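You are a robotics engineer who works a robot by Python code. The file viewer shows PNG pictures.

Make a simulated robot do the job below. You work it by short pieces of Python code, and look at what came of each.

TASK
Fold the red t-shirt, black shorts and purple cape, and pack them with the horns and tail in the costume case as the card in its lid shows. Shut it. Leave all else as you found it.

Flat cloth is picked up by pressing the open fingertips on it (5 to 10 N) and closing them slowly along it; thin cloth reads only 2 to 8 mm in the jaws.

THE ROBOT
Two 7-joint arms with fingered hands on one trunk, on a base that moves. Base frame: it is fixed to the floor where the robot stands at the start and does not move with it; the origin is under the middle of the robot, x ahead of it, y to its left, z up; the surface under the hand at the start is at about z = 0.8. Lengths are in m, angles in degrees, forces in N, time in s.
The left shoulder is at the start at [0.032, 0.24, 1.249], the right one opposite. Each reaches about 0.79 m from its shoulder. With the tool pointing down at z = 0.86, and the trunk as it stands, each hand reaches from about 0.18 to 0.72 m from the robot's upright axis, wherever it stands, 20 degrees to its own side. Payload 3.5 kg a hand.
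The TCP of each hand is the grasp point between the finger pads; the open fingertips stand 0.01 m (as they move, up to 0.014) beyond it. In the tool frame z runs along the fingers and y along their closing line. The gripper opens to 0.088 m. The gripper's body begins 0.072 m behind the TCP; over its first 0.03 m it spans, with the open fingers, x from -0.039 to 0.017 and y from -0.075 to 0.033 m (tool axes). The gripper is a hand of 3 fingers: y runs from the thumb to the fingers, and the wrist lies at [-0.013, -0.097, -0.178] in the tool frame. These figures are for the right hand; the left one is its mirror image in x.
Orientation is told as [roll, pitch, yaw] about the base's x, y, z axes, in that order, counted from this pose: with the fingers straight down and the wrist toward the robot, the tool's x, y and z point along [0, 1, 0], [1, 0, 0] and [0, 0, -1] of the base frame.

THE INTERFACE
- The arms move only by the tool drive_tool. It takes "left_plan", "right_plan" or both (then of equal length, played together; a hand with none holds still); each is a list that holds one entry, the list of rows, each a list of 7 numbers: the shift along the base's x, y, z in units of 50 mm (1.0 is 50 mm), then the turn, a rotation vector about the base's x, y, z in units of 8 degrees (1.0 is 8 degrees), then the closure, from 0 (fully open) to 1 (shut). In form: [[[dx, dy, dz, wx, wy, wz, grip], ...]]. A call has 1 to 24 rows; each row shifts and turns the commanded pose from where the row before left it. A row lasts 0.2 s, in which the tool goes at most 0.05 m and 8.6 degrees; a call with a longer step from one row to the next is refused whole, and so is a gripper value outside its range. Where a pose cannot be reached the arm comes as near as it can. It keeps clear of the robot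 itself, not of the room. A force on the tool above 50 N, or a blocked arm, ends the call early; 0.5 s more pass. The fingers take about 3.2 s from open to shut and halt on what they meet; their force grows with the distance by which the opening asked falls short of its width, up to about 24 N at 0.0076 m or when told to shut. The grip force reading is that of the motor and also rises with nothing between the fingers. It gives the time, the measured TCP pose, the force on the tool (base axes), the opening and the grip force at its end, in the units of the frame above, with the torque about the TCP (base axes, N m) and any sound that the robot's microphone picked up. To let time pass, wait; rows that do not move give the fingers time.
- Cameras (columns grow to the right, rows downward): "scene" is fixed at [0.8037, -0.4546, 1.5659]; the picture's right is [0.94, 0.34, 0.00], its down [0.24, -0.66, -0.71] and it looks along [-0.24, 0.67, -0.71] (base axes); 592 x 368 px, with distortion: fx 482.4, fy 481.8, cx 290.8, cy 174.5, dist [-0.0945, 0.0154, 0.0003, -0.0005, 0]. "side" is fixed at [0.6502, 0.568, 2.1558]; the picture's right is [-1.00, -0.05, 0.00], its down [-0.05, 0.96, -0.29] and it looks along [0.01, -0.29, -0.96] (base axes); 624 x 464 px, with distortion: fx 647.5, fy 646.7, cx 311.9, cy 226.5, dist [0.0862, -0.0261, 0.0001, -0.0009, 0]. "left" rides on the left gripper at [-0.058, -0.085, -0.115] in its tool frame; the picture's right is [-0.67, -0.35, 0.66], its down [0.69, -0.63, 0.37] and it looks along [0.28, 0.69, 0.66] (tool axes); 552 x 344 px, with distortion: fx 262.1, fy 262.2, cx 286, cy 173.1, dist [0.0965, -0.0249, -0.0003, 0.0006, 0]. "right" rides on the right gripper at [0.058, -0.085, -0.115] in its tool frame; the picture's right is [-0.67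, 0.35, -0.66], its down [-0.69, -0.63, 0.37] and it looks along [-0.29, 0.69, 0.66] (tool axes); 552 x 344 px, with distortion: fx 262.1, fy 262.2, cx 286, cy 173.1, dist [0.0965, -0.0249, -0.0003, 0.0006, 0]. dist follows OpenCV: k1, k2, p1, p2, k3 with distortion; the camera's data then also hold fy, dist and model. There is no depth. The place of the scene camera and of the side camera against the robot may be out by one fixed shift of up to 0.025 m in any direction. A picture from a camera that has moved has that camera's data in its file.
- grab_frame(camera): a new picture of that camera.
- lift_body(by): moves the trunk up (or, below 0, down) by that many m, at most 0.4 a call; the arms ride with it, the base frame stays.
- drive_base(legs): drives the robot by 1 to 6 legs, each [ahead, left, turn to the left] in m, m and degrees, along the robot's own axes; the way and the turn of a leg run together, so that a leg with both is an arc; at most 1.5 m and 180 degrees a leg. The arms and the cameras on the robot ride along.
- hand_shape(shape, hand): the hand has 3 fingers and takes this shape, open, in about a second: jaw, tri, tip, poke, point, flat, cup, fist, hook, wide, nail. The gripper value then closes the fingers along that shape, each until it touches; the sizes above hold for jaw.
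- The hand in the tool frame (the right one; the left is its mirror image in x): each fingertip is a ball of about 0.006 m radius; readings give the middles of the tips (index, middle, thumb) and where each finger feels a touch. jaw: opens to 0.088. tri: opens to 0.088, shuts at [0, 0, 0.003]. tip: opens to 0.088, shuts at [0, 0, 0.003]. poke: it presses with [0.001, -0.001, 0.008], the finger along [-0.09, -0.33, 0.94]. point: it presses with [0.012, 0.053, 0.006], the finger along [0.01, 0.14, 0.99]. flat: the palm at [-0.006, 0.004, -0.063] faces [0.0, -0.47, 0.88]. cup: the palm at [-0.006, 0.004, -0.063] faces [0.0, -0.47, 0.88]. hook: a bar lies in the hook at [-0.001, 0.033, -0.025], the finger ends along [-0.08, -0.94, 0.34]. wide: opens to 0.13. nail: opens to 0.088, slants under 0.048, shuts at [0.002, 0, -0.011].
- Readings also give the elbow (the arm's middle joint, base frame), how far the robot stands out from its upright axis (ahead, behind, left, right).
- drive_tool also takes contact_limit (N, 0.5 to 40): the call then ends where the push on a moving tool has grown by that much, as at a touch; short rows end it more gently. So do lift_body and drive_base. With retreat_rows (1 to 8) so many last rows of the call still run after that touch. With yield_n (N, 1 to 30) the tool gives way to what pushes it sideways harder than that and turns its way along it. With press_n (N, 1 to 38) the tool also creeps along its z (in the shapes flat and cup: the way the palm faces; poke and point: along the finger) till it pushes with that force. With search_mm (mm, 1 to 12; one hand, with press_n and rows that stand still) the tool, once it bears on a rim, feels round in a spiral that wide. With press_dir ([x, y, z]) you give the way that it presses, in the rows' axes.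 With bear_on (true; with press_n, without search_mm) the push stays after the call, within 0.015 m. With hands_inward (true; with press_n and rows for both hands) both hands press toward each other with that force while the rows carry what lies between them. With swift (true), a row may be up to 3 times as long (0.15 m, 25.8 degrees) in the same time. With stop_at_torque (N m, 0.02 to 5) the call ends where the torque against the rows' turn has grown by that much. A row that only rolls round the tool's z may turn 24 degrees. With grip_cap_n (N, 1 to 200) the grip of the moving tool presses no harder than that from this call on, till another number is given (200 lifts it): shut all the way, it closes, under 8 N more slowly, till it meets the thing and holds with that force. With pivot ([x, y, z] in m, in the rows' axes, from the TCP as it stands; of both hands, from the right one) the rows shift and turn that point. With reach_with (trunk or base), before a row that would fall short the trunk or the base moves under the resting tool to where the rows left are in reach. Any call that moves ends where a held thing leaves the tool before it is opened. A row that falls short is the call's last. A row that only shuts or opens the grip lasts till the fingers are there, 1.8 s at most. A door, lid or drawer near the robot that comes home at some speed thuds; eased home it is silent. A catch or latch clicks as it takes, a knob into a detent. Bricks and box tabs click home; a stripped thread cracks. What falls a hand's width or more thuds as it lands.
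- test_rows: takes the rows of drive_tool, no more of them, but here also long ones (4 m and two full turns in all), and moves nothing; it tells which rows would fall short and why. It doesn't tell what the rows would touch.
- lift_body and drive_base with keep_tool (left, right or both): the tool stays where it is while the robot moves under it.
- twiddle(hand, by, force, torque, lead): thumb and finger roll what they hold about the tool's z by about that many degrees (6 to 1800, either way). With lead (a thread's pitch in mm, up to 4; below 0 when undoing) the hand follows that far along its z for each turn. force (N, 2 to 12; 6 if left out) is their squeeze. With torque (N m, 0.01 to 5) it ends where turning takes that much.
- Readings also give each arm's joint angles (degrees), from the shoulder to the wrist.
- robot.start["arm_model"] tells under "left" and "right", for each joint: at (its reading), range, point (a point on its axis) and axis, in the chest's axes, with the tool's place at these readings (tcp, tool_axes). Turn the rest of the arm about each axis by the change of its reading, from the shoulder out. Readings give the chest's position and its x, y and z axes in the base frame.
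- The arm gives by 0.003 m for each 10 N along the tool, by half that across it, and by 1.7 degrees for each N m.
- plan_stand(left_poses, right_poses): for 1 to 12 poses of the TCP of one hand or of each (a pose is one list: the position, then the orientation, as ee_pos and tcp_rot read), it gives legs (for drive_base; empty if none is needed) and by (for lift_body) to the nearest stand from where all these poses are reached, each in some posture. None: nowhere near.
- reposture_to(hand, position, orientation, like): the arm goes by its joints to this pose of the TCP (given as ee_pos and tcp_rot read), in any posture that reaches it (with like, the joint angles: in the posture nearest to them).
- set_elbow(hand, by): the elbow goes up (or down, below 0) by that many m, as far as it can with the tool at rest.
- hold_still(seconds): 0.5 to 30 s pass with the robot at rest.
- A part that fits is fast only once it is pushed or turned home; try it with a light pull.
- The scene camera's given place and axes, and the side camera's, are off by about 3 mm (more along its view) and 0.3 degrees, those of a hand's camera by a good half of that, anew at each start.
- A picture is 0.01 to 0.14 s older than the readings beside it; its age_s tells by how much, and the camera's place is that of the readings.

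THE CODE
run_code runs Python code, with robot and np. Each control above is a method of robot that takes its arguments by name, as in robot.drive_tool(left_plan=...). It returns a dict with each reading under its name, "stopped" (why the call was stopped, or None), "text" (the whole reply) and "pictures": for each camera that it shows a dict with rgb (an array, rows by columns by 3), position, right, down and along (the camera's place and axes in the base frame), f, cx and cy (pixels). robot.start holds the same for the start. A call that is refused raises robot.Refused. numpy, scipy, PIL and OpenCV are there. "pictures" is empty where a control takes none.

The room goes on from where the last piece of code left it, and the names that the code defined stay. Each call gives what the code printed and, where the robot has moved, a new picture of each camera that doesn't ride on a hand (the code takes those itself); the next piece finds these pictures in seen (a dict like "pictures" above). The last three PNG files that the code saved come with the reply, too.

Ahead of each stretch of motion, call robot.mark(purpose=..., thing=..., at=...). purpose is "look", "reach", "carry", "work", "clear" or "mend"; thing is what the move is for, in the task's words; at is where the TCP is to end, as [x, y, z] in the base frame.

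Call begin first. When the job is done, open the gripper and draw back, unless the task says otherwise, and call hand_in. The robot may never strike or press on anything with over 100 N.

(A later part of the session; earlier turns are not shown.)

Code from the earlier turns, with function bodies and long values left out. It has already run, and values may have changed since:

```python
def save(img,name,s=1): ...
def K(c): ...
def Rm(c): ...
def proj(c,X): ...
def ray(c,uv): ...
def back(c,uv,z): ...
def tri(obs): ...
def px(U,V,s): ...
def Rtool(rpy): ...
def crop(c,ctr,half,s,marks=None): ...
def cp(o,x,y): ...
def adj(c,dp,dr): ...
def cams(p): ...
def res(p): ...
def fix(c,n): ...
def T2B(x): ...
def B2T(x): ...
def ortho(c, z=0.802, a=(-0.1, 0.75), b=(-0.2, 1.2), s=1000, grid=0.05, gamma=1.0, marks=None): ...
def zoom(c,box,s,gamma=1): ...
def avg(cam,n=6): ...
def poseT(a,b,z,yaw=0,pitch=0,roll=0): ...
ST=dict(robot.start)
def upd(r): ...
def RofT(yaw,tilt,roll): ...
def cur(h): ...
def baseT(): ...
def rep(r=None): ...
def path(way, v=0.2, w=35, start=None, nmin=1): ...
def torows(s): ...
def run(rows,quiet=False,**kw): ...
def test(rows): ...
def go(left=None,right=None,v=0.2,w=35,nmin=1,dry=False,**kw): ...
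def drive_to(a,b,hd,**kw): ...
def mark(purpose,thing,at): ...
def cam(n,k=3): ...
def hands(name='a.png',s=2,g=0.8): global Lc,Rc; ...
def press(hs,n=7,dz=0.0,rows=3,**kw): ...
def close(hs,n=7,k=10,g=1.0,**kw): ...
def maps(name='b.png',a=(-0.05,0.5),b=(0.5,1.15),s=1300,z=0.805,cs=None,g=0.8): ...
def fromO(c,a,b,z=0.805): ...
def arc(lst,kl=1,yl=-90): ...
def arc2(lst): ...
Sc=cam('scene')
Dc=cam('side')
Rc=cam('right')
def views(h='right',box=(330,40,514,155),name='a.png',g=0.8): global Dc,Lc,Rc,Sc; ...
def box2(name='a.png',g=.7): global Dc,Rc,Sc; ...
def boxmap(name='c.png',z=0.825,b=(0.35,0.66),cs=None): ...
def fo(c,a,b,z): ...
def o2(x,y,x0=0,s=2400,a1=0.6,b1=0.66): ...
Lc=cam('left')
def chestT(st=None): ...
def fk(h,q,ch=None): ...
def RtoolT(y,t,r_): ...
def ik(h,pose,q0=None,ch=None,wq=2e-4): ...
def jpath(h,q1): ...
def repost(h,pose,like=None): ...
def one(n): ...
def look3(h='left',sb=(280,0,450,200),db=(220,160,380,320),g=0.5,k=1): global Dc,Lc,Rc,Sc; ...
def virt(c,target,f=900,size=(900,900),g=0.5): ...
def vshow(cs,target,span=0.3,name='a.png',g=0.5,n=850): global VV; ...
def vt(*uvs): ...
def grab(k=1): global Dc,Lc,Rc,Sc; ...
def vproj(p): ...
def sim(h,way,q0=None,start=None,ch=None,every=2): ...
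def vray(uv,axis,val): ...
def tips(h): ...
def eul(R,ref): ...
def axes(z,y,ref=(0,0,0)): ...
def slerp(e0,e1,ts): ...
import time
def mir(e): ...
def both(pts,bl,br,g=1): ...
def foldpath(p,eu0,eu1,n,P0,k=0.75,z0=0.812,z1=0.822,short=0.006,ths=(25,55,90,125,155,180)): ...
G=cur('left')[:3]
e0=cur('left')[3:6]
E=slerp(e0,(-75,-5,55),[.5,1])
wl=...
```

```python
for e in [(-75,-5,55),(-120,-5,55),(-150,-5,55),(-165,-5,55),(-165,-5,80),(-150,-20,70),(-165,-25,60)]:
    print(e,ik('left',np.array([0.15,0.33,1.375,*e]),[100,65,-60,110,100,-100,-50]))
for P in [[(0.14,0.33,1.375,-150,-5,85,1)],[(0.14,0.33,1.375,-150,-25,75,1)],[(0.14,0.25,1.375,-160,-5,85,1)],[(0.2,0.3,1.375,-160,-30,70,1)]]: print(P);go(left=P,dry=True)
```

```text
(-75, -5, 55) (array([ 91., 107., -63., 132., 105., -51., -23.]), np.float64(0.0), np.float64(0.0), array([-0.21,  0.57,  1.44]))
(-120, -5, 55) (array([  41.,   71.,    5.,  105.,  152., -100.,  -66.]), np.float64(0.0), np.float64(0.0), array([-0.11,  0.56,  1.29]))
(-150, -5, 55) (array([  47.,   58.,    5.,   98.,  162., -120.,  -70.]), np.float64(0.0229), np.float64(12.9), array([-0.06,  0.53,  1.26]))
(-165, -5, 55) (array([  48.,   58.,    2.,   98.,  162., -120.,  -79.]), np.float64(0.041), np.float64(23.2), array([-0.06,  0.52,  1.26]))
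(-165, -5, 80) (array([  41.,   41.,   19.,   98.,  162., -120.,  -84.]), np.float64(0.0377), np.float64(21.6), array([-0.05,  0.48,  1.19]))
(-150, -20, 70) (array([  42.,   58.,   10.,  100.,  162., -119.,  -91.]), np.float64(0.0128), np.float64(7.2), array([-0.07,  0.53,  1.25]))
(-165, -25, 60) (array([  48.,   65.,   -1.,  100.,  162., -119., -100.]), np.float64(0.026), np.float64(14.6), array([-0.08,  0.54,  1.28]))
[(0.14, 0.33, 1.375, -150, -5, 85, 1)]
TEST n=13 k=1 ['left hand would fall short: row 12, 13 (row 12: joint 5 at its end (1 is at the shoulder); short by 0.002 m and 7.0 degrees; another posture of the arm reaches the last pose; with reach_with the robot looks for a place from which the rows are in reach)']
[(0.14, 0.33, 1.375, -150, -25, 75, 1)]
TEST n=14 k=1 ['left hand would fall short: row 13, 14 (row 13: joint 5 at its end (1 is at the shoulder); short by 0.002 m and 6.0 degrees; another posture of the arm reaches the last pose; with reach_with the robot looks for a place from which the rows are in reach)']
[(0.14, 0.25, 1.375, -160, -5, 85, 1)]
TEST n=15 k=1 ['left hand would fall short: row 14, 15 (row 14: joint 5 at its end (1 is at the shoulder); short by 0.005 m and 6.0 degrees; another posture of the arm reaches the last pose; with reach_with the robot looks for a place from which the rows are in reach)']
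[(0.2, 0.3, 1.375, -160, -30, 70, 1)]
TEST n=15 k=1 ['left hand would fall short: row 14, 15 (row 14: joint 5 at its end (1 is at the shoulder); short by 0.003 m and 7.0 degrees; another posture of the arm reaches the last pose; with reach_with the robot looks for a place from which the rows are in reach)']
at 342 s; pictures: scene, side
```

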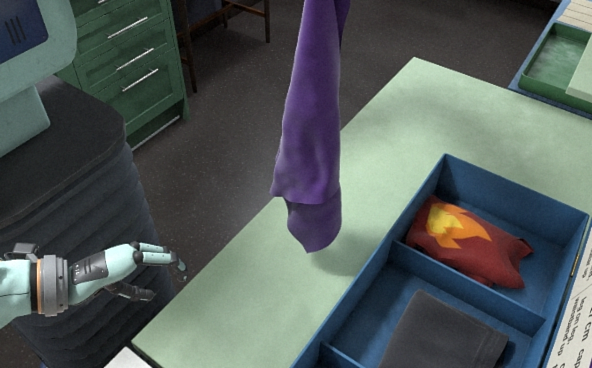

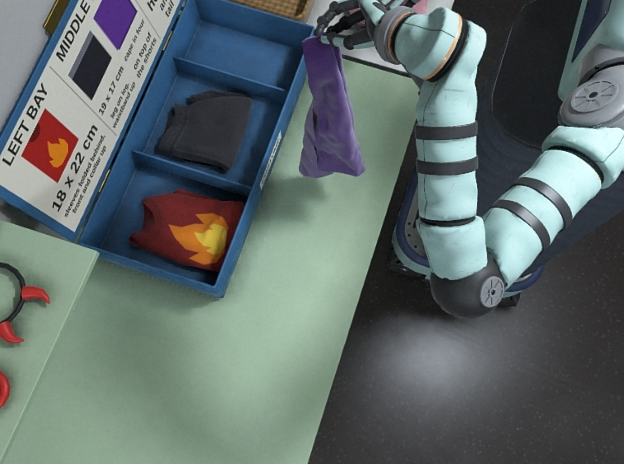

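```python
mark('reach','purple cape (second corner)',(0.17,0.18,1.0))
ER=slerp(cur('right')[3:6],(15,0,75),[.5,1])
wl=[(0.15,0.27,1.378,-115,-8,65,1),(0.15,0.21,1.375,-155,-12,75,1)]
wr=[(0.14,0.02,1.02,*ER[0],0.6),(0.16,0.05,1.0,*ER[1],0.65)]
sim('left',wl,every=5);sim('right',wr,every=5)
if go(left=wl,right=wr,dry=True): r=go(left=wl,right=wr,w=30)
grab(1); vshow([Sc,Dc,Rc,Lc],(0.15,0.21,1.02),0.36,n=850,g=0.55)
```

```text
[  0.15   0.32   1.38 -78.03  -5.38  55.87] [ 46.  78.  -1. 129. 108. -87. -15.] 0.0 0.0 [-0.12  0.57  1.33]
[   0.15    0.28    1.38 -109.1    -7.52   63.54] [ 41.  63.   8. 122. 126. -89. -53.] 0.0 0.0 [-0.09  0.55  1.26]
[   0.15    0.23    1.38 -139.8   -10.33   71.18] [  47.   51.    4.  108.  150. -102.  -80.] 0.0 0.0 [-0.04  0.5   1.23]
[   0.15    0.21    1.38 -155.    -12.     75.  ] [  51.   45.   -0.   99.  162. -114.  -88.] 0.0001 0.0 [-0.02  0.47  1.23]
[ 0.11  0.03  1.04 52.39 34.51  3.74] [ 21.  44. -47. 121.  41. -30.  22.] 0.0 0.0 [-0.14 -0.37  1.12]
[ 0.14  0.02  1.02 29.08 24.92 39.85] [ 34.  51. -61. 107.  71.  -8.  24.] 0.0002 0.1 [-0.09 -0.38  1.17]
[ 0.16  0.04  1.   16.84  7.17 68.  ] [ 58.  47. -97.  92.  59.  28.  65.] 0.0 0.0 [-0.01 -0.34  1.23]
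[ 0.16  0.05  1.   15.   -0.   75.  ] [  60.   44. -100.   88.   58.   32.   75.] 0.0 0.0 [-0.   -0.33  1.22]
TEST n=14 k=1 ['every row is in reach']
  l [0.15   0.2102 1.3759] [-155.   -11.9   75.3] open 0.0 gf 24.1 F [ 0.8  0.  -1.9] q [  51   47   -1   99  162 -111  -90] elb [-0.02  0.48  1.24]
  r [0.1607 0.0498 1.0001] [14.7  0.1 75.2] open 0.0313 gf 0.1 F [-2.2  2.7  2.5] q [  62   44 -103   88   62   34   71] elb [ 0.   -0.33  1.23]
  t 345.9 base [-0.27   0.058  0.2  ] chest [-0.295  0.057  1.324]
at 347 s; pictures: scene, side, a.png
```

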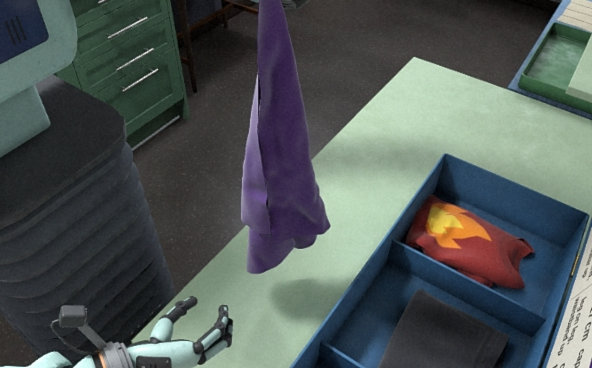

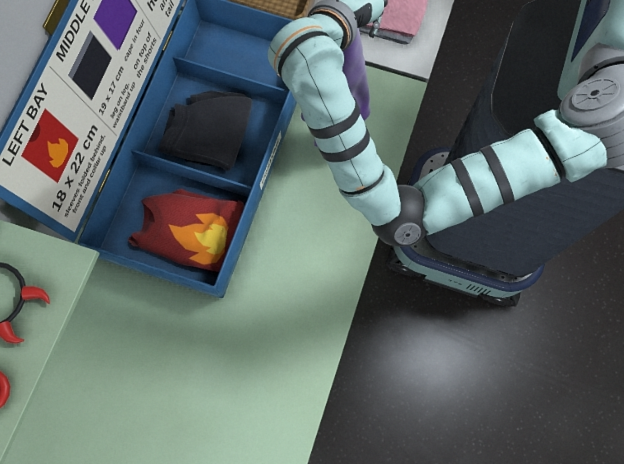

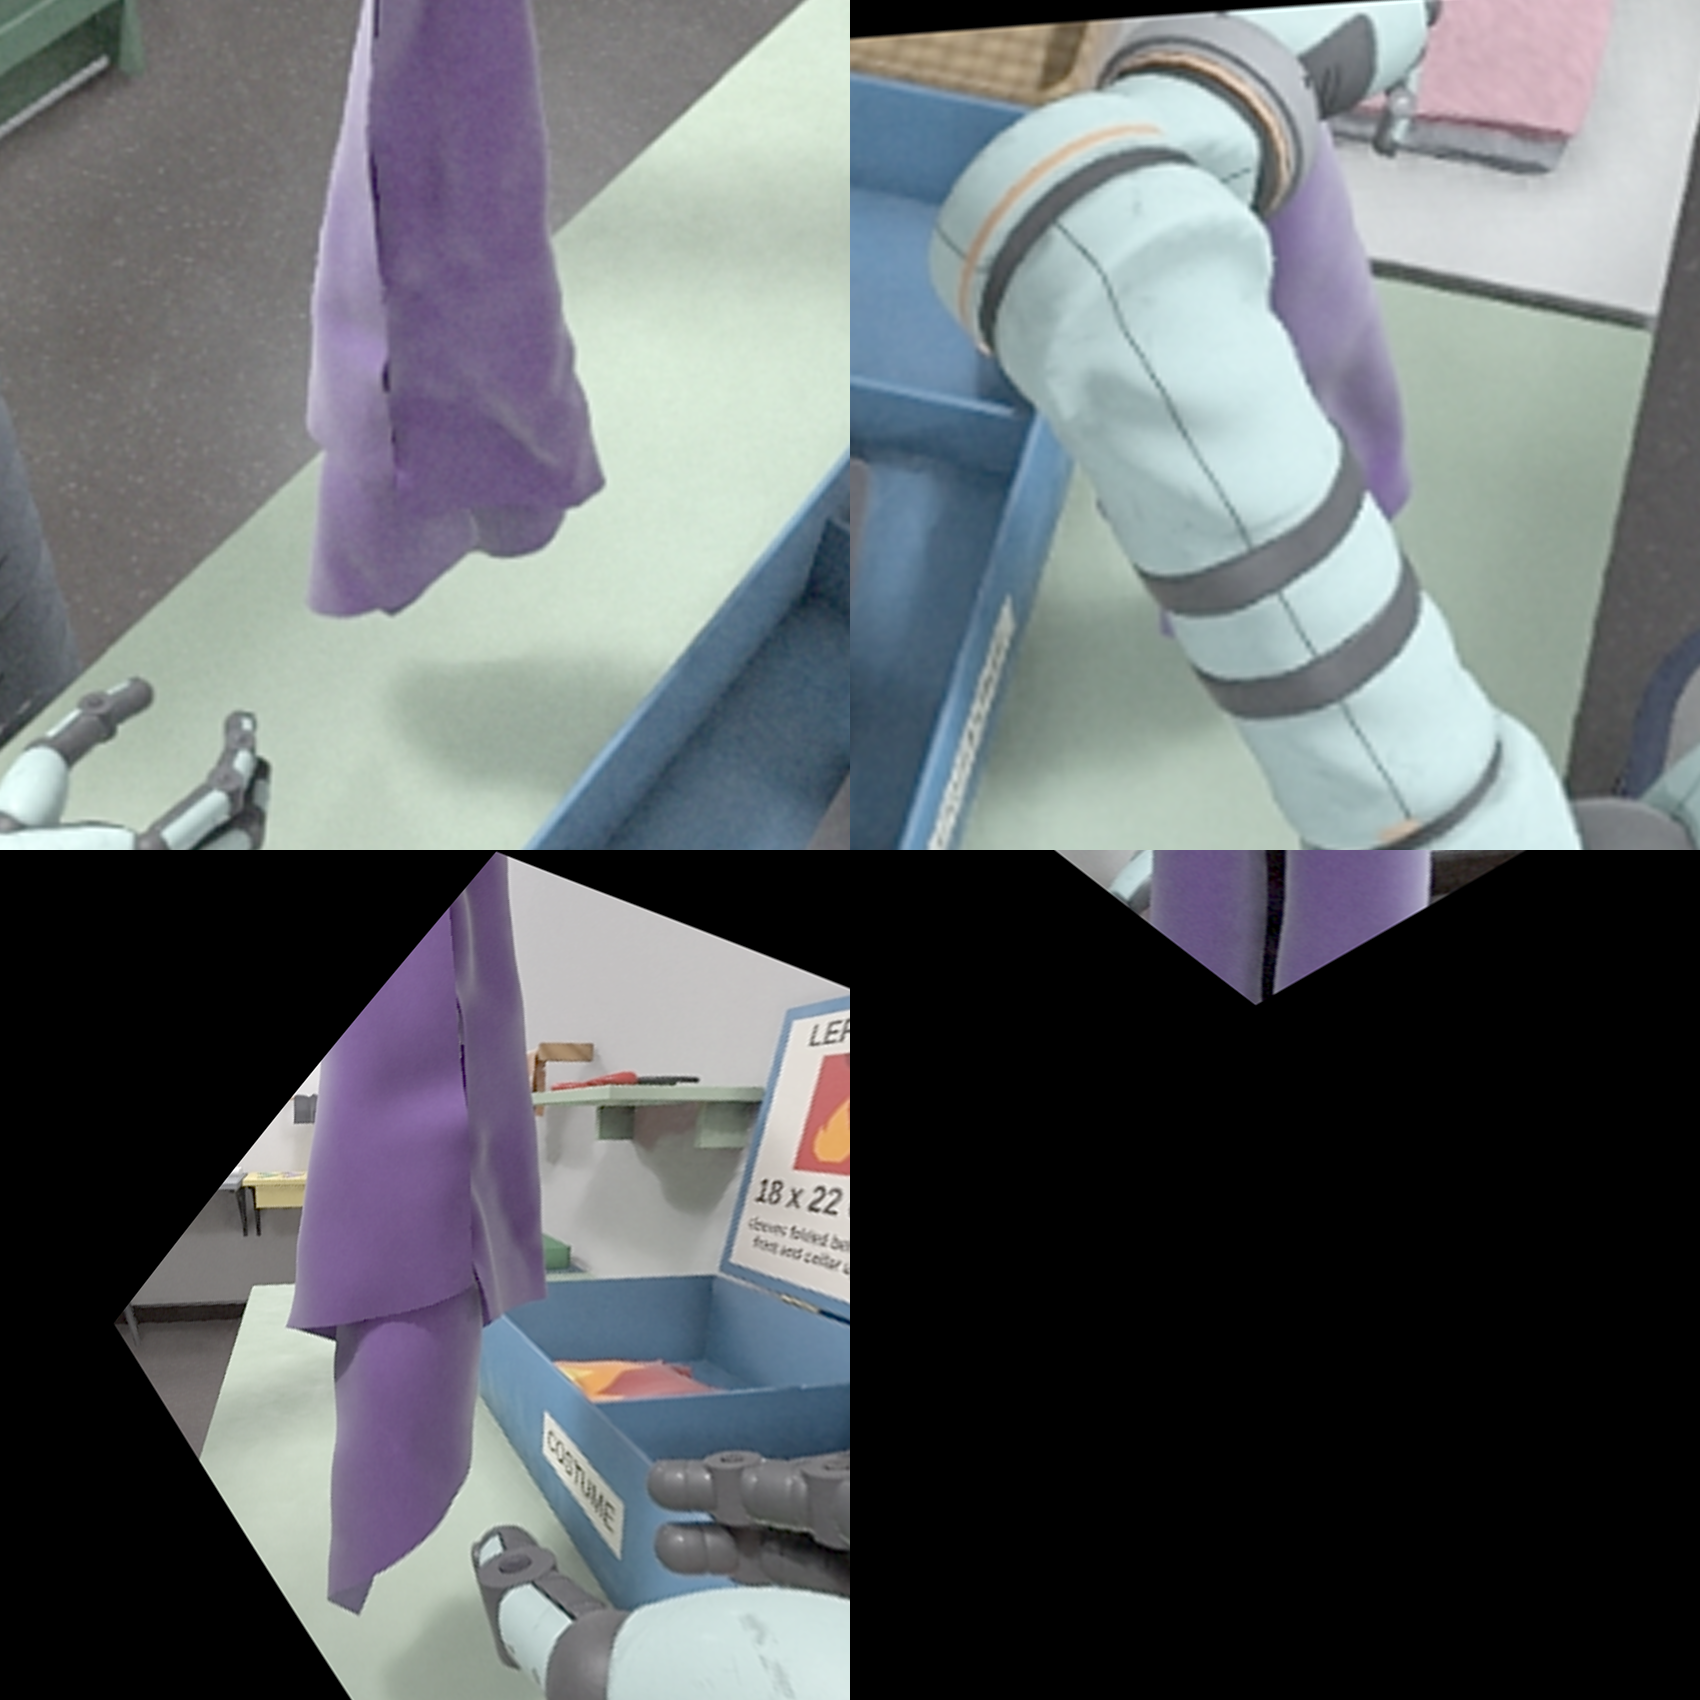

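```python
grab(1);time.sleep(1.5);grab(4); vshow([Sc,Rc],(0.165,0.185,1.02),0.16,n=900,g=0.55)
```

```text
at 347 s; pictures: a.png
```

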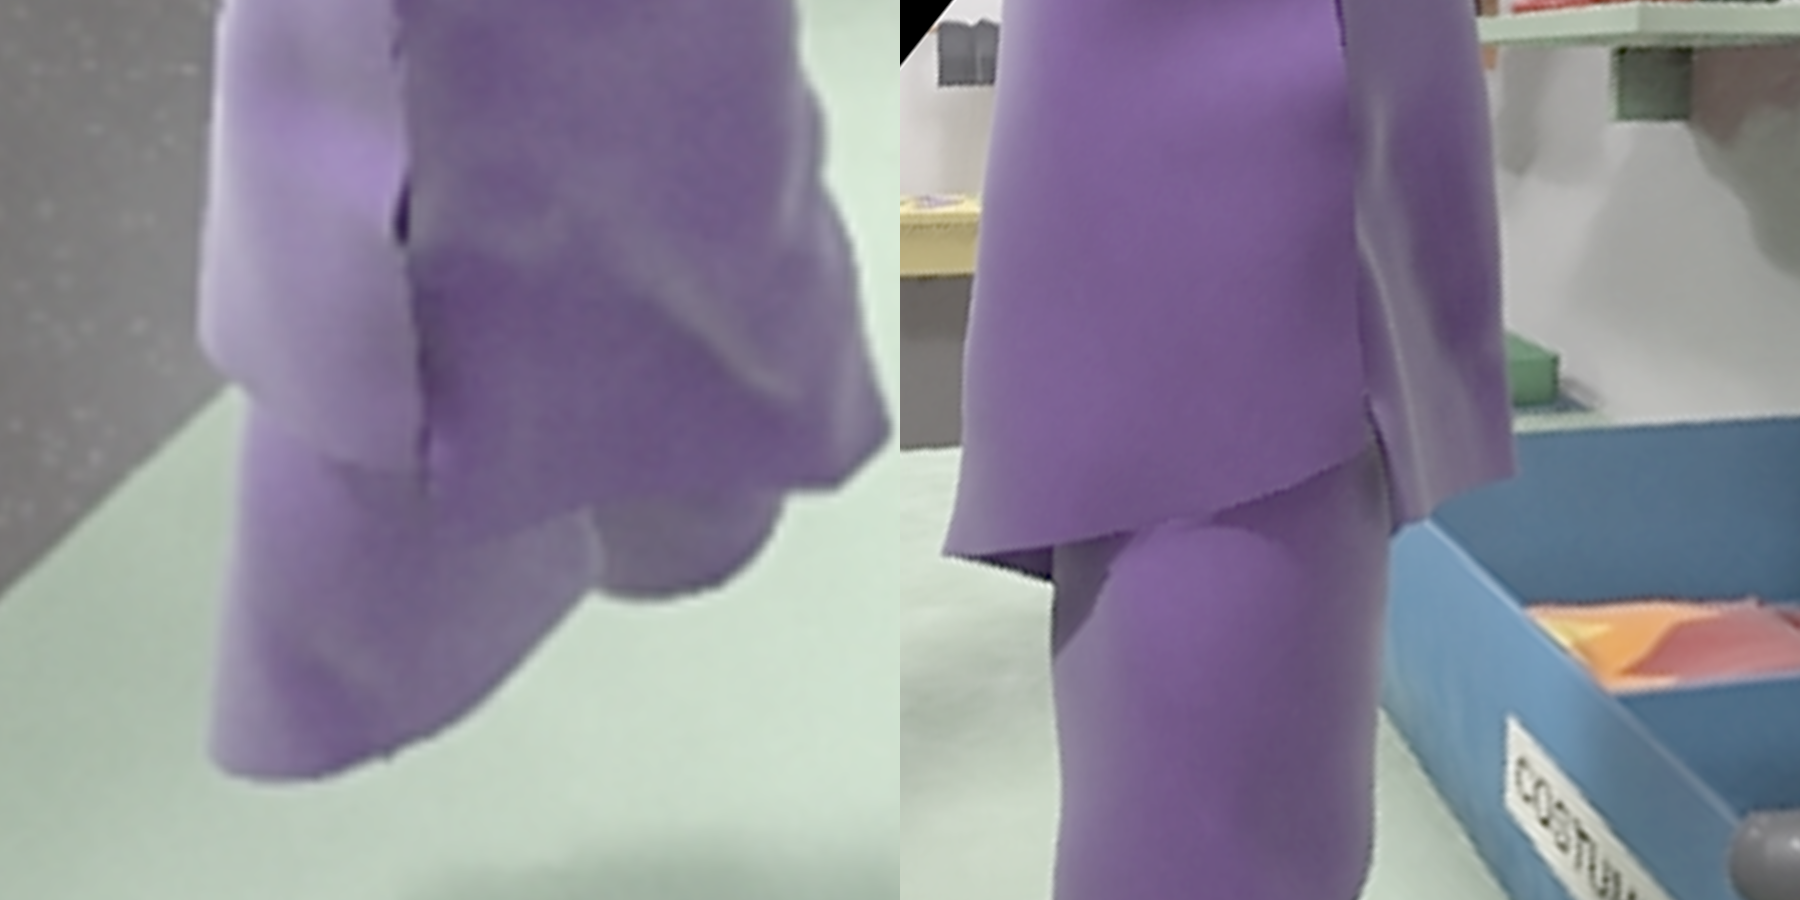

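```python
def vmatch(uv,curve):
    # point uv in one tile against a polyline in another tile
    n=VV[0]['rgb'].shape[0];best=None;cv=np.array(curve,float)
    for i in range(len(cv)-1):
        for t in np.linspace(0,1,25):
            q=cv[i]*(1-t)+cv[i+1]*t
            o=[(VV[int(u//n)+2*int(v//n)],(u%n,v%n)) for u,v in (uv,q)]
            X,e=tri(o);s=np.abs(np.array(e)).sum()
            if best is None or s<best[0]: best=(s,B2T(X),q)
    print(uv,np.round(best[1],3),np.round(best[2]),round(best[0],1));return best[1]
vt((437,537),(1398,528));vt((420,475),(1368,455))
sc=[(200,310),(205,350),(240,390),(300,440),(340,462),(420,475)]
for uv in [(945,553),(1050,540),(1150,525),(1250,498),(1320,470)]: vmatch(uv,sc)
for uv in [(1357,240),(1345,60),(1368,395)]: vmatch(uv,[(395,0),(405,240),(428,400),(435,530)])
for uv in [(1430,515),(1515,475)]: vmatch(uv,[(437,537),(590,505),(700,490),(830,490),(890,430)])
for uv in [(1055,650),(1388,560),(1060,850),(1372,850)]: print(uv,[np.round(vray(uv,1,b),3) for b in (0.19,0.21)])
for uv in [(243,420),(215,740)]: print(uv,[np.round(vray(uv,1,b),3) for b in (0.17,0.18,0.19)])
```

```text
[0.1706 0.1748 1.0085] [[np.float64(1.1), np.float64(3.2)], [np.float64(-2.8), np.float64(-2.1)]]
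[0.1656 0.1761 1.0215] [[np.float64(0.9), np.float64(2.2)], [np.float64(-2.0), np.float64(-1.5)]]
(945, 553) [0.096 0.193 1.002] [200. 310.] 32.7
(1050, 540) [0.112 0.181 1.009] [212. 358.] 1.6
(1150, 525) [0.128 0.176 1.011] [262. 409.] 0.0
(1250, 498) [0.145 0.173 1.016] [318. 450.] 0.4
(1320, 470) [0.157 0.173 1.02 ] [373. 467.] 0.3
(1357, 240) [0.164 0.178 1.058] [418. 333.] 3.9
(1345, 60) [0.162 0.177 1.087] [404. 220.] 1.8
(1368, 395) [0.166 0.178 1.031] [430. 438.] 0.9
(1430, 515) [0.188 0.21  0.999] [631. 499.] 0.3
(1515, 475) [0.215 0.234 0.999] [830. 490.] 0.7
(1055, 650) [array([0.112, 0.19 , 0.985]), array([0.113, 0.21 , 0.977])]
(1388, 560) [array([0.174, 0.19 , 0.997]), array([0.179, 0.21 , 0.99 ])]
(1060, 850) [array([0.111, 0.19 , 0.946]), array([0.112, 0.21 , 0.935])]
(1372, 850) [array([0.171, 0.19 , 0.938]), array([0.176, 0.21 , 0.926])]
(243, 420) [array([0.129, 0.17 , 1.015]), array([0.119, 0.18 , 0.997]), array([0.11, 0.19, 0.98])]
(215, 740) [array([0.115, 0.17 , 0.898]), array([0.105, 0.18 , 0.877]), array([0.095, 0.19 , 0.856])]
at 347 s; pictures: none, as the robot has not moved
```

```python
eG=axes((0.42,0.45,0.79),(-0.05,0.88,-0.47),(90,0,-140));RG=RtoolT(*eG);print(eG,RG.round(2).T)
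h_=0.0215
def tcp_f(f,h=h_): return np.array(f)-RG@np.array([-0.002,h,0.003])
p0=tcp_f((0.150,0.150,0.975));p1=tcp_f((0.151,0.183,1.0));p2=tcp_f((0.151,0.184,1.036))
print(p0,p1,p2,ik('right',np.array([*p2,*eG]),ST['right_joint angles']),ik('right',np.array([*p2,*eG])))
ER=slerp(cur('right')[3:6],eG,[.25,.5,.75,1]);print(np.round(ER))
c0=cur('right')[:3]
wr=[(*(c0+(p0-c0)*t),*e,0.65) for t,e in zip([.15,.35,.65,1],ER)]
q=sim('right',wr,every=3)
go(right=wr+[(*p1,*eG,0.65),(*p2,*eG,0.65)],dry=True)
```

```text
[  93.3588  -28.2577 -153.5782] [[ 0.91 -0.16 -0.39]
 [-0.05  0.88 -0.47]
 [ 0.42  0.45  0.79]]
[0.1517 0.1294 0.982 ] [0.1527 0.1624 1.007 ] [0.1527 0.1634 1.043 ] (array([  68.,    9., -127.,   66.,   67.,   92.,  170.]), np.float64(0.0), np.float64(0.0), array([ 0.03, -0.15,  1.19])) (array([  70.,    7., -132.,   66.,  -52.,  -96.,   47.]), np.float64(0.0), np.float64(0.0), array([ 0.03, -0.14,  1.2 ]))
[[ 22. -21.  99.]
 [ 41. -37. 130.]
 [ 70. -40. 171.]
 [ 93. -28. 206.]]
[ 0.16  0.05  1.   14.98 -2.43 77.32] [  63.   43. -105.   87.   61.   36.   76.] 0.0 0.0 [ 0.01 -0.32  1.23]
[  0.16   0.06   1.    19.46 -16.31  91.93] [  66.   37. -114.   78.   53.   50.  100.] 0.0 0.0 [ 0.02 -0.29  1.23]
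[  0.16   0.07   1.    27.59 -28.38 109.46] [  65.   31. -118.   70.   49.   62.  118.] 0.0 0.0 [ 0.03 -0.26  1.21]
[  0.16   0.08   0.99  41.01 -37.02 130.38] [  63.   25. -121.   62.   46.   72.  134.] 0.0 0.0 [ 0.02 -0.24  1.19]
[  0.16   0.09   0.99  59.11 -39.51 155.85] [  59.   18. -122.   54.   45.   83.  149.] 0.0 0.0 [ 0.01 -0.21  1.16]
[  0.15   0.11   0.99  76.49 -38.96 180.61] [  57.   14. -122.   53.   48.   86.  163.] 0.0 0.0 [ 0.   -0.19  1.15]
[  0.15   0.13   0.98  91.13 -30.23 202.89] [  62.    2. -142.   49.   67.  105.  170.] 0.0006 0.2 [ 0.   -0.14  1.15]
[  0.15   0.13   0.98  93.36 -28.26 206.42] [  63.    1. -145.   51.   71.  107.  170.] 0.0037 1.0 [ 0.   -0.13  1.16]
TEST n=1232 k=52 ['right hand would fall short: row 22, 23 (row 22: joint 3, 7 at its end (1 is at the shoulder); short by 0.022 m and 170.0 degrees; another posture of the arm reaches the last pose; with reach_with the robot looks for a place from which the rows are in reach)']
at 347 s; pictures: scene, side
```

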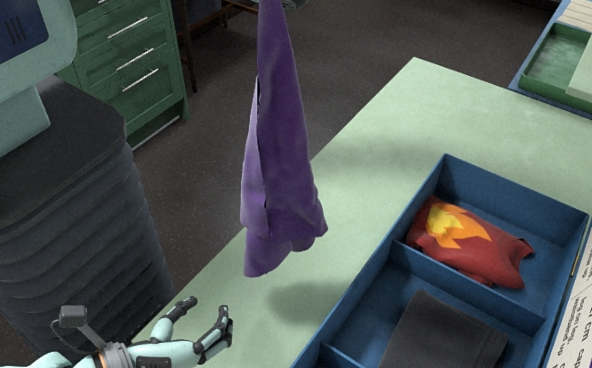

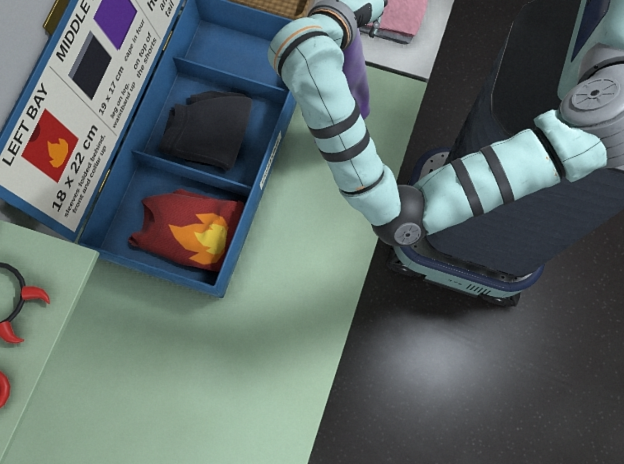

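```python
def scoop(z,y):
    global eG,RG,p0,p1,p2
    eG=axes(z,y,(80,-30,190));RG=RtoolT(*eG)
    p0=tcp_f((0.150,0.150,0.975));p1=tcp_f((0.151,0.183,1.0));p2=tcp_f((0.151,0.184,1.036))
    ER=slerp(cur('right')[3:6],eG,[.25,.5,.75,1]);eG=ER[-1];c0=cur('right')[:3]
    return [(*(c0+(p0-c0)*t),*e,0.65) for t,e in zip([.15,.35,.65,1],ER)]+[(*p1,*eG,0.65),(*p2,*eG,0.65)]
for z,y in [((0.2,0.55,0.81),(0.05,0.83,-0.55)),((0.0,0.55,0.83),(0.1,0.83,-0.55)),((0.25,0.62,0.74),(0.15,0.75,-0.64))]:
    wr=scoop(z,y);print(np.round(eG));sim('right',wr,every=12);go(right=wr,dry=True)
```

```text
[ 87. -35. 190.]
[ 0.16  0.05  1.   15.07 -2.28 77.16] [  63.   43. -105.   87.   60.   36.   76.] 0.0 0.0 [ 0.01 -0.32  1.23]
[  0.15   0.1    0.99  56.88 -40.39 148.61] [  61.   18. -123.   54.   43.   81.  148.] 0.0 0.0 [ 0.02 -0.21  1.17]
[  0.15   0.16   1.05  86.8  -34.67 189.73] [  69.    9. -128.   62.   60.   89.  165.] 0.0 0.0 [ 0.03 -0.16  1.2 ]
TEST n=21 k=1 ['every row is in reach']
[ 83. -33. 176.]
[ 0.16  0.05  1.   15.36 -2.32 77.21] [  63.   43. -106.   86.   60.   37.   76.] 0.0 0.0 [ 0.01 -0.32  1.23]
[  0.15   0.11   0.99  63.7  -37.02 150.76] [  59.   11. -126.   39.   36.   92.  153.] 0.0001 0.0 [ 0.   -0.17  1.15]
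[  0.15   0.16   1.05  83.13 -33.34 176.21] [  69.    3. -138.   49.   57.  100.  160.] 0.0001 0.0 [ 0.02 -0.13  1.19]
TEST n=19 k=1 ['every row is in reach']
[ 79. -42. 187.]
[ 0.16  0.05  1.   14.81 -2.28 77.23] [  62.   43. -105.   87.   61.   36.   75.] 0.0 0.0 [ 0.01 -0.32  1.23]
[  0.15   0.1    0.99  52.04 -43.84 149.76] [  61.   22. -119.   64.   51.   70.  144.] 0.0 0.0 [ 0.02 -0.23  1.18]
[  0.15   0.17   1.05  78.97 -41.57 187.3 ] [  65.   18. -115.   74.   65.   68.  159.] 0.0 0.0 [ 0.03 -0.2   1.19]
TEST n=20 k=1 ['every row is in reach']
at 347 s; pictures: scene, side
```

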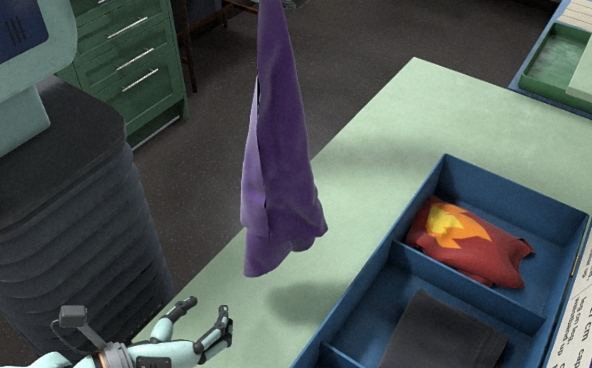

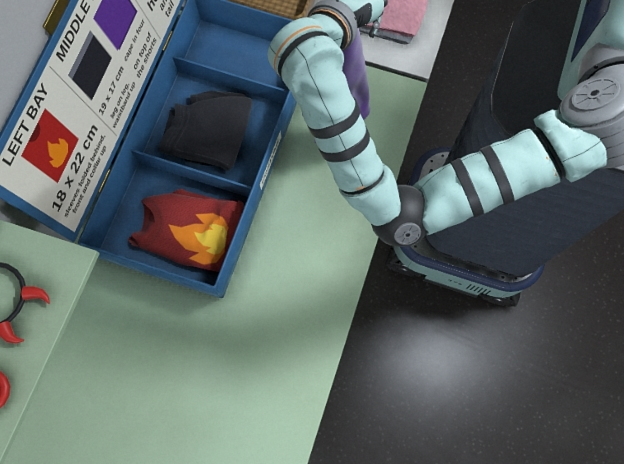

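```python
wr=scoop((0.18,0.56,0.81),(0.05,0.82,-0.57))
r=go(right=wr[:4],w=35)
grab(2); vshow([Sc,Rc],(0.155,0.175,1.01),0.16,n=900,g=0.55); hands('b.png',1.6,0.55)
print([ (np.round(t,3)) for t in tips('right')])
```

```text
l [0.1501 0.2108 1.3754] [-154.9  -11.8   75.4] open 0.0 gf 23.6 F [ 0.7  1.3 -1.4] q [  52   47   -1   99  162 -111  -90] elb [-0.02  0.48  1.24]
  r [0.1496 0.1314 0.9843] [  86.3  -35.2 -171.8] open 0.0313 gf 0.0 F [-3.9  4.8  7.6] q [  56    8 -124   44   45   92  171] elb [-0.01 -0.16  1.14]
  t 351.0 base [-0.27   0.058  0.2  ] chest [-0.295  0.058  1.323]
[array([0.156, 0.15 , 0.974]), array([0.142, 0.152, 0.975]), array([0.149, 0.115, 0.999])]
at 351 s; pictures: scene, side, a.png, b.png
```

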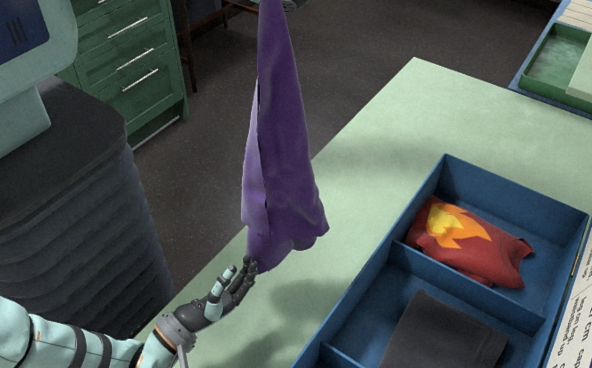

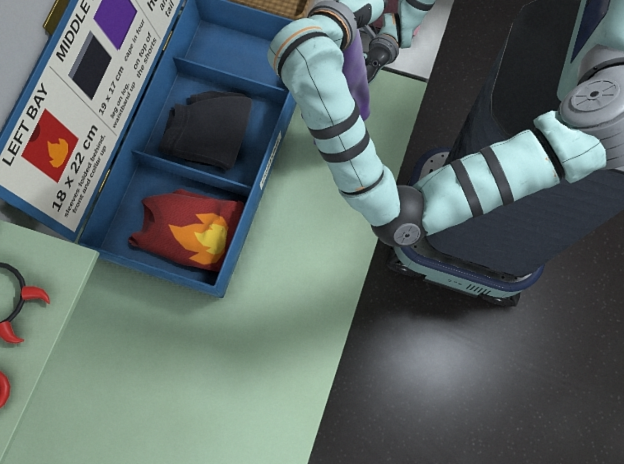

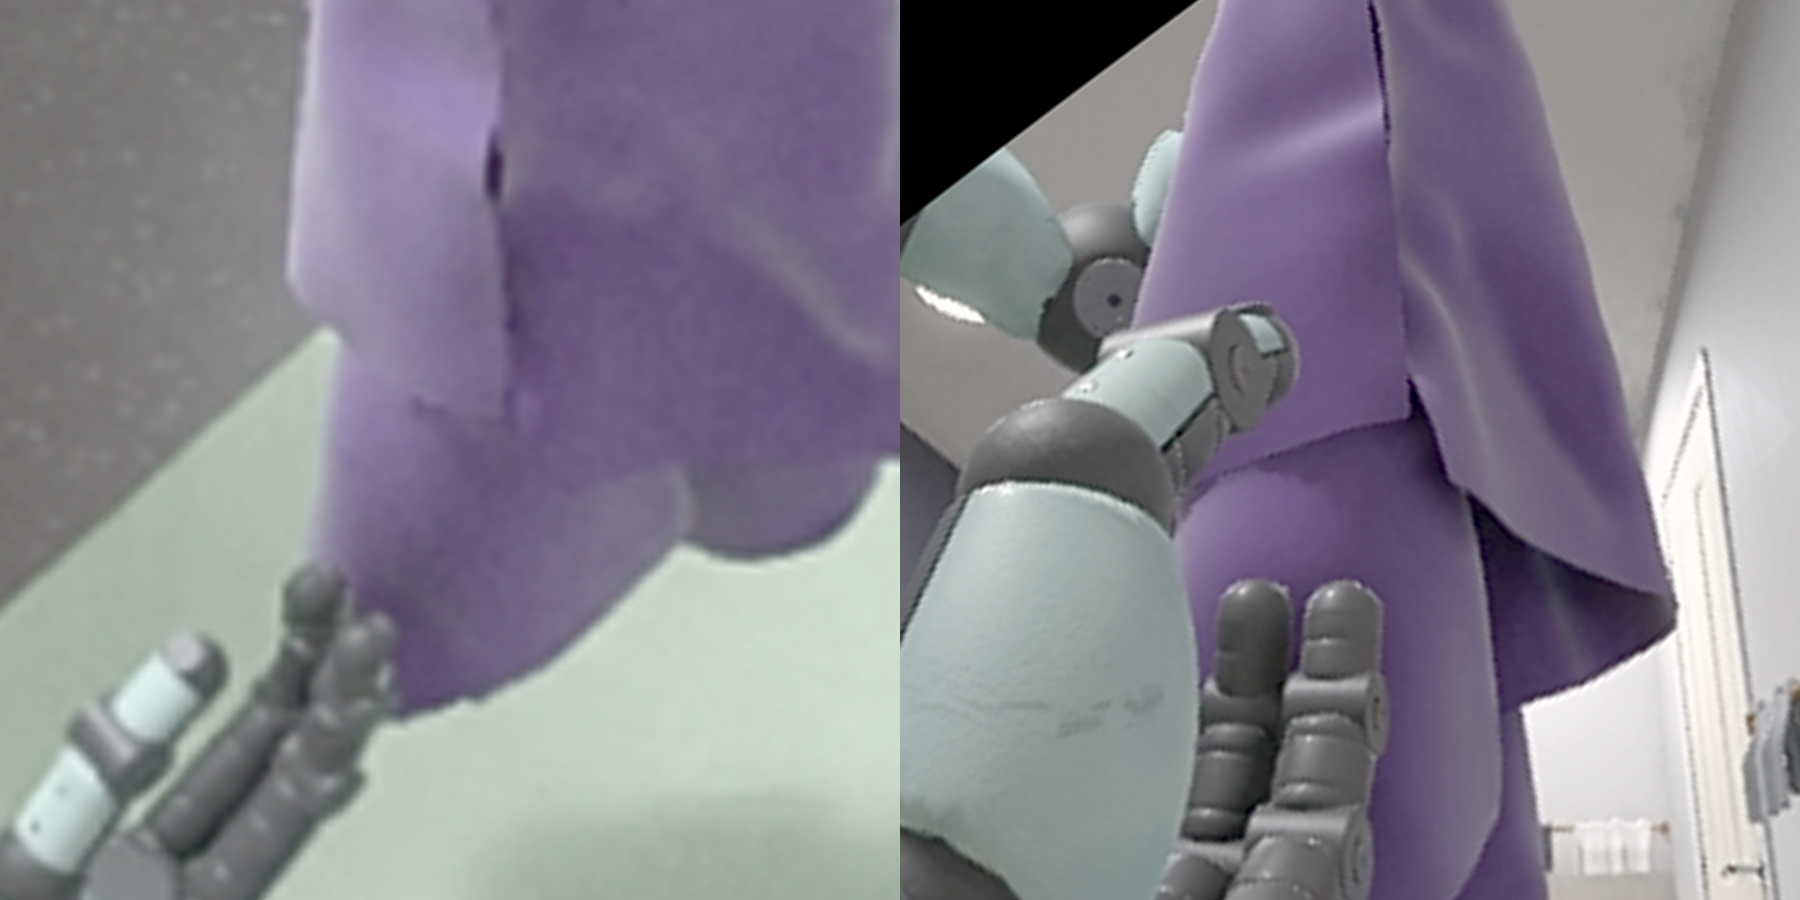

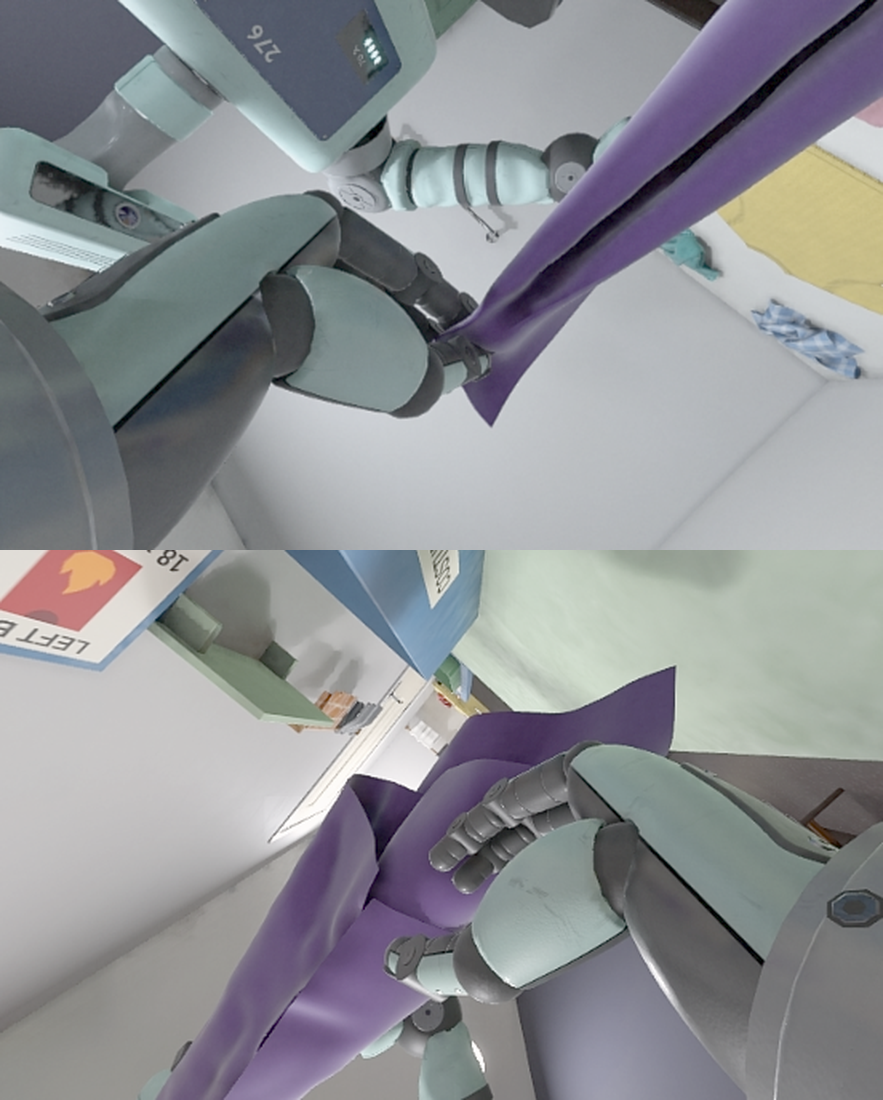

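```python
C2=vt((503,420),(1408,418)); vt((525,478),(1447,482))
eG=np.array([84,-36.5,187.]);RG=RtoolT(*eG)
def near(e,ref): return np.array(e)+360*np.round((np.array(ref)-np.array(e))/360)
eG=near(eG,cur('right')[3:6]);print(eG,cur('right'))
wr=[(*tcp_f((0.152,0.175,0.992)),*eG,0.65),(*tcp_f((0.1535,0.184,1.008)),*eG,0.65)]
if go(right=wr,v=0.05,dry=True): r=go(right=wr,v=0.05)
grab(1); vshow([Sc,Rc],(0.155,0.18,1.02),0.12,n=900,g=0.55)
```

```text
[0.1636 0.181  1.0189] [[np.float64(6.6), np.float64(4.2)], [np.float64(-7.1), np.float64(-2.5)]]
[0.1697 0.1812 1.0062] [[np.float64(9.9), np.float64(7.1)], [np.float64(-11.4), np.float64(-4.0)]]
[  84.   -36.5 -173. ] [   0.1496    0.1314    0.9843   86.3     -35.2    -171.8       0.65  ]
TEST n=6 k=1 ['every row is in reach']
  l [0.1502 0.2107 1.3753] [-154.9  -11.8   75.4] open 0.0 gf 24.3 F [ 0.7  1.3 -1.2] q [  51   47   -1   99  162 -111  -90] elb [-0.02  0.48  1.24]
  r [0.1532 0.1634 1.0184] [  84.4  -36.3 -172.7] open 0.0313 gf 0.0 F [-3.9  5.5  6.8] q [  61   10 -120   55   52   82  168] elb [ 0.01 -0.17  1.16]
  t 353.5 base [-0.27   0.058  0.2  ] chest [-0.295  0.058  1.323]
at 354 s; pictures: scene, side, a.png
```

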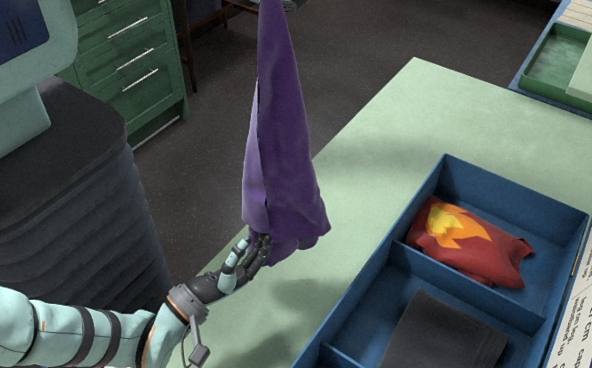

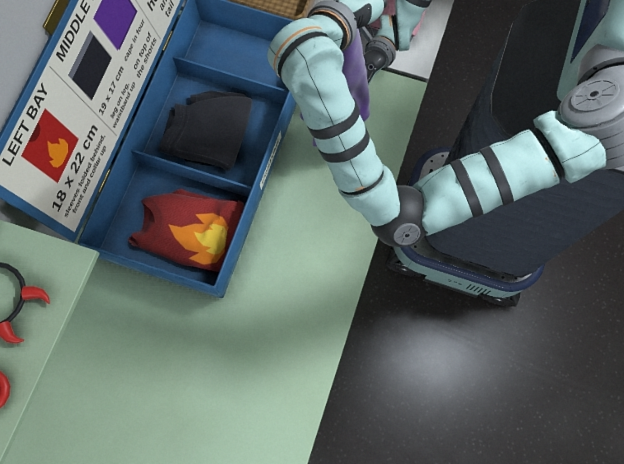

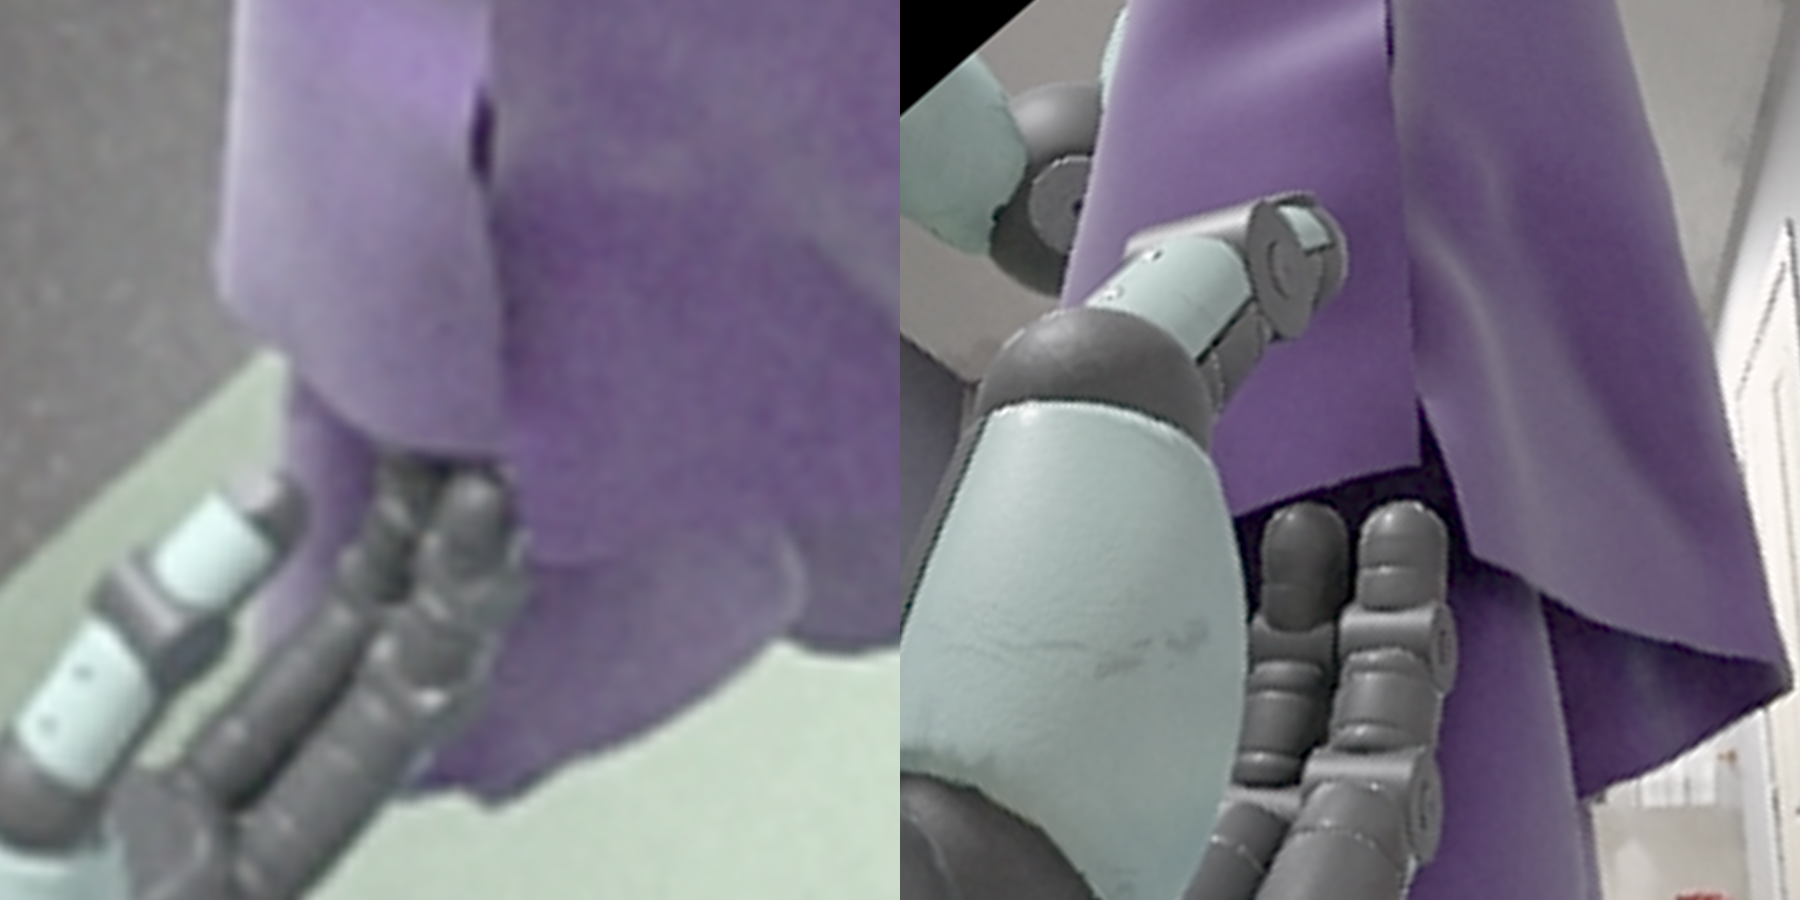

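```python
vt((503,458),(1420,465)); vt((478,505),(1405,540)); vt((410,452),(1300,492))
wr=[(*tcp_f((0.152,0.194,1.012)),*eG,0.65),(*tcp_f((0.1505,0.197,1.04)),*eG,0.65)]
if go(right=wr,v=0.04,dry=True): r=go(right=wr,v=0.04)
grab(1); vshow([Sc,Rc],(0.155,0.18,1.03),0.12,n=900,g=0.55)
```

```text
[0.1625 0.184  1.0192] [[np.float64(9.3), np.float64(6.3)], [np.float64(-10.4), np.float64(-3.7)]]
[0.1602 0.1821 1.0086] [[np.float64(11.4), np.float64(7.8)], [np.float64(-13.3), np.float64(-4.9)]]
[0.1483 0.1796 1.0144] [[np.float64(0.3), np.float64(0.2)], [np.float64(-0.3), np.float64(-0.1)]]
TEST n=7 k=1 ['every row is in reach']
  l [0.1501 0.2107 1.3752] [-154.9  -11.8   75.4] open 0.0 gf 24.1 F [ 0.3  0.6 -0.1] q [  51   47   -1   99  162 -111  -90] elb [-0.02  0.48  1.24]
  r [0.1501 0.1781 1.0503] [  84.2  -36.8 -173.1] open 0.0313 gf 0.0 F [-3.5  5.1  6.3] q [  66   13 -118   65   57   77  165] elb [ 0.03 -0.17  1.19]
  t 355.3 base [-0.27   0.058  0.2  ] chest [-0.295  0.058  1.323]
at 356 s; pictures: scene, side, a.png
```

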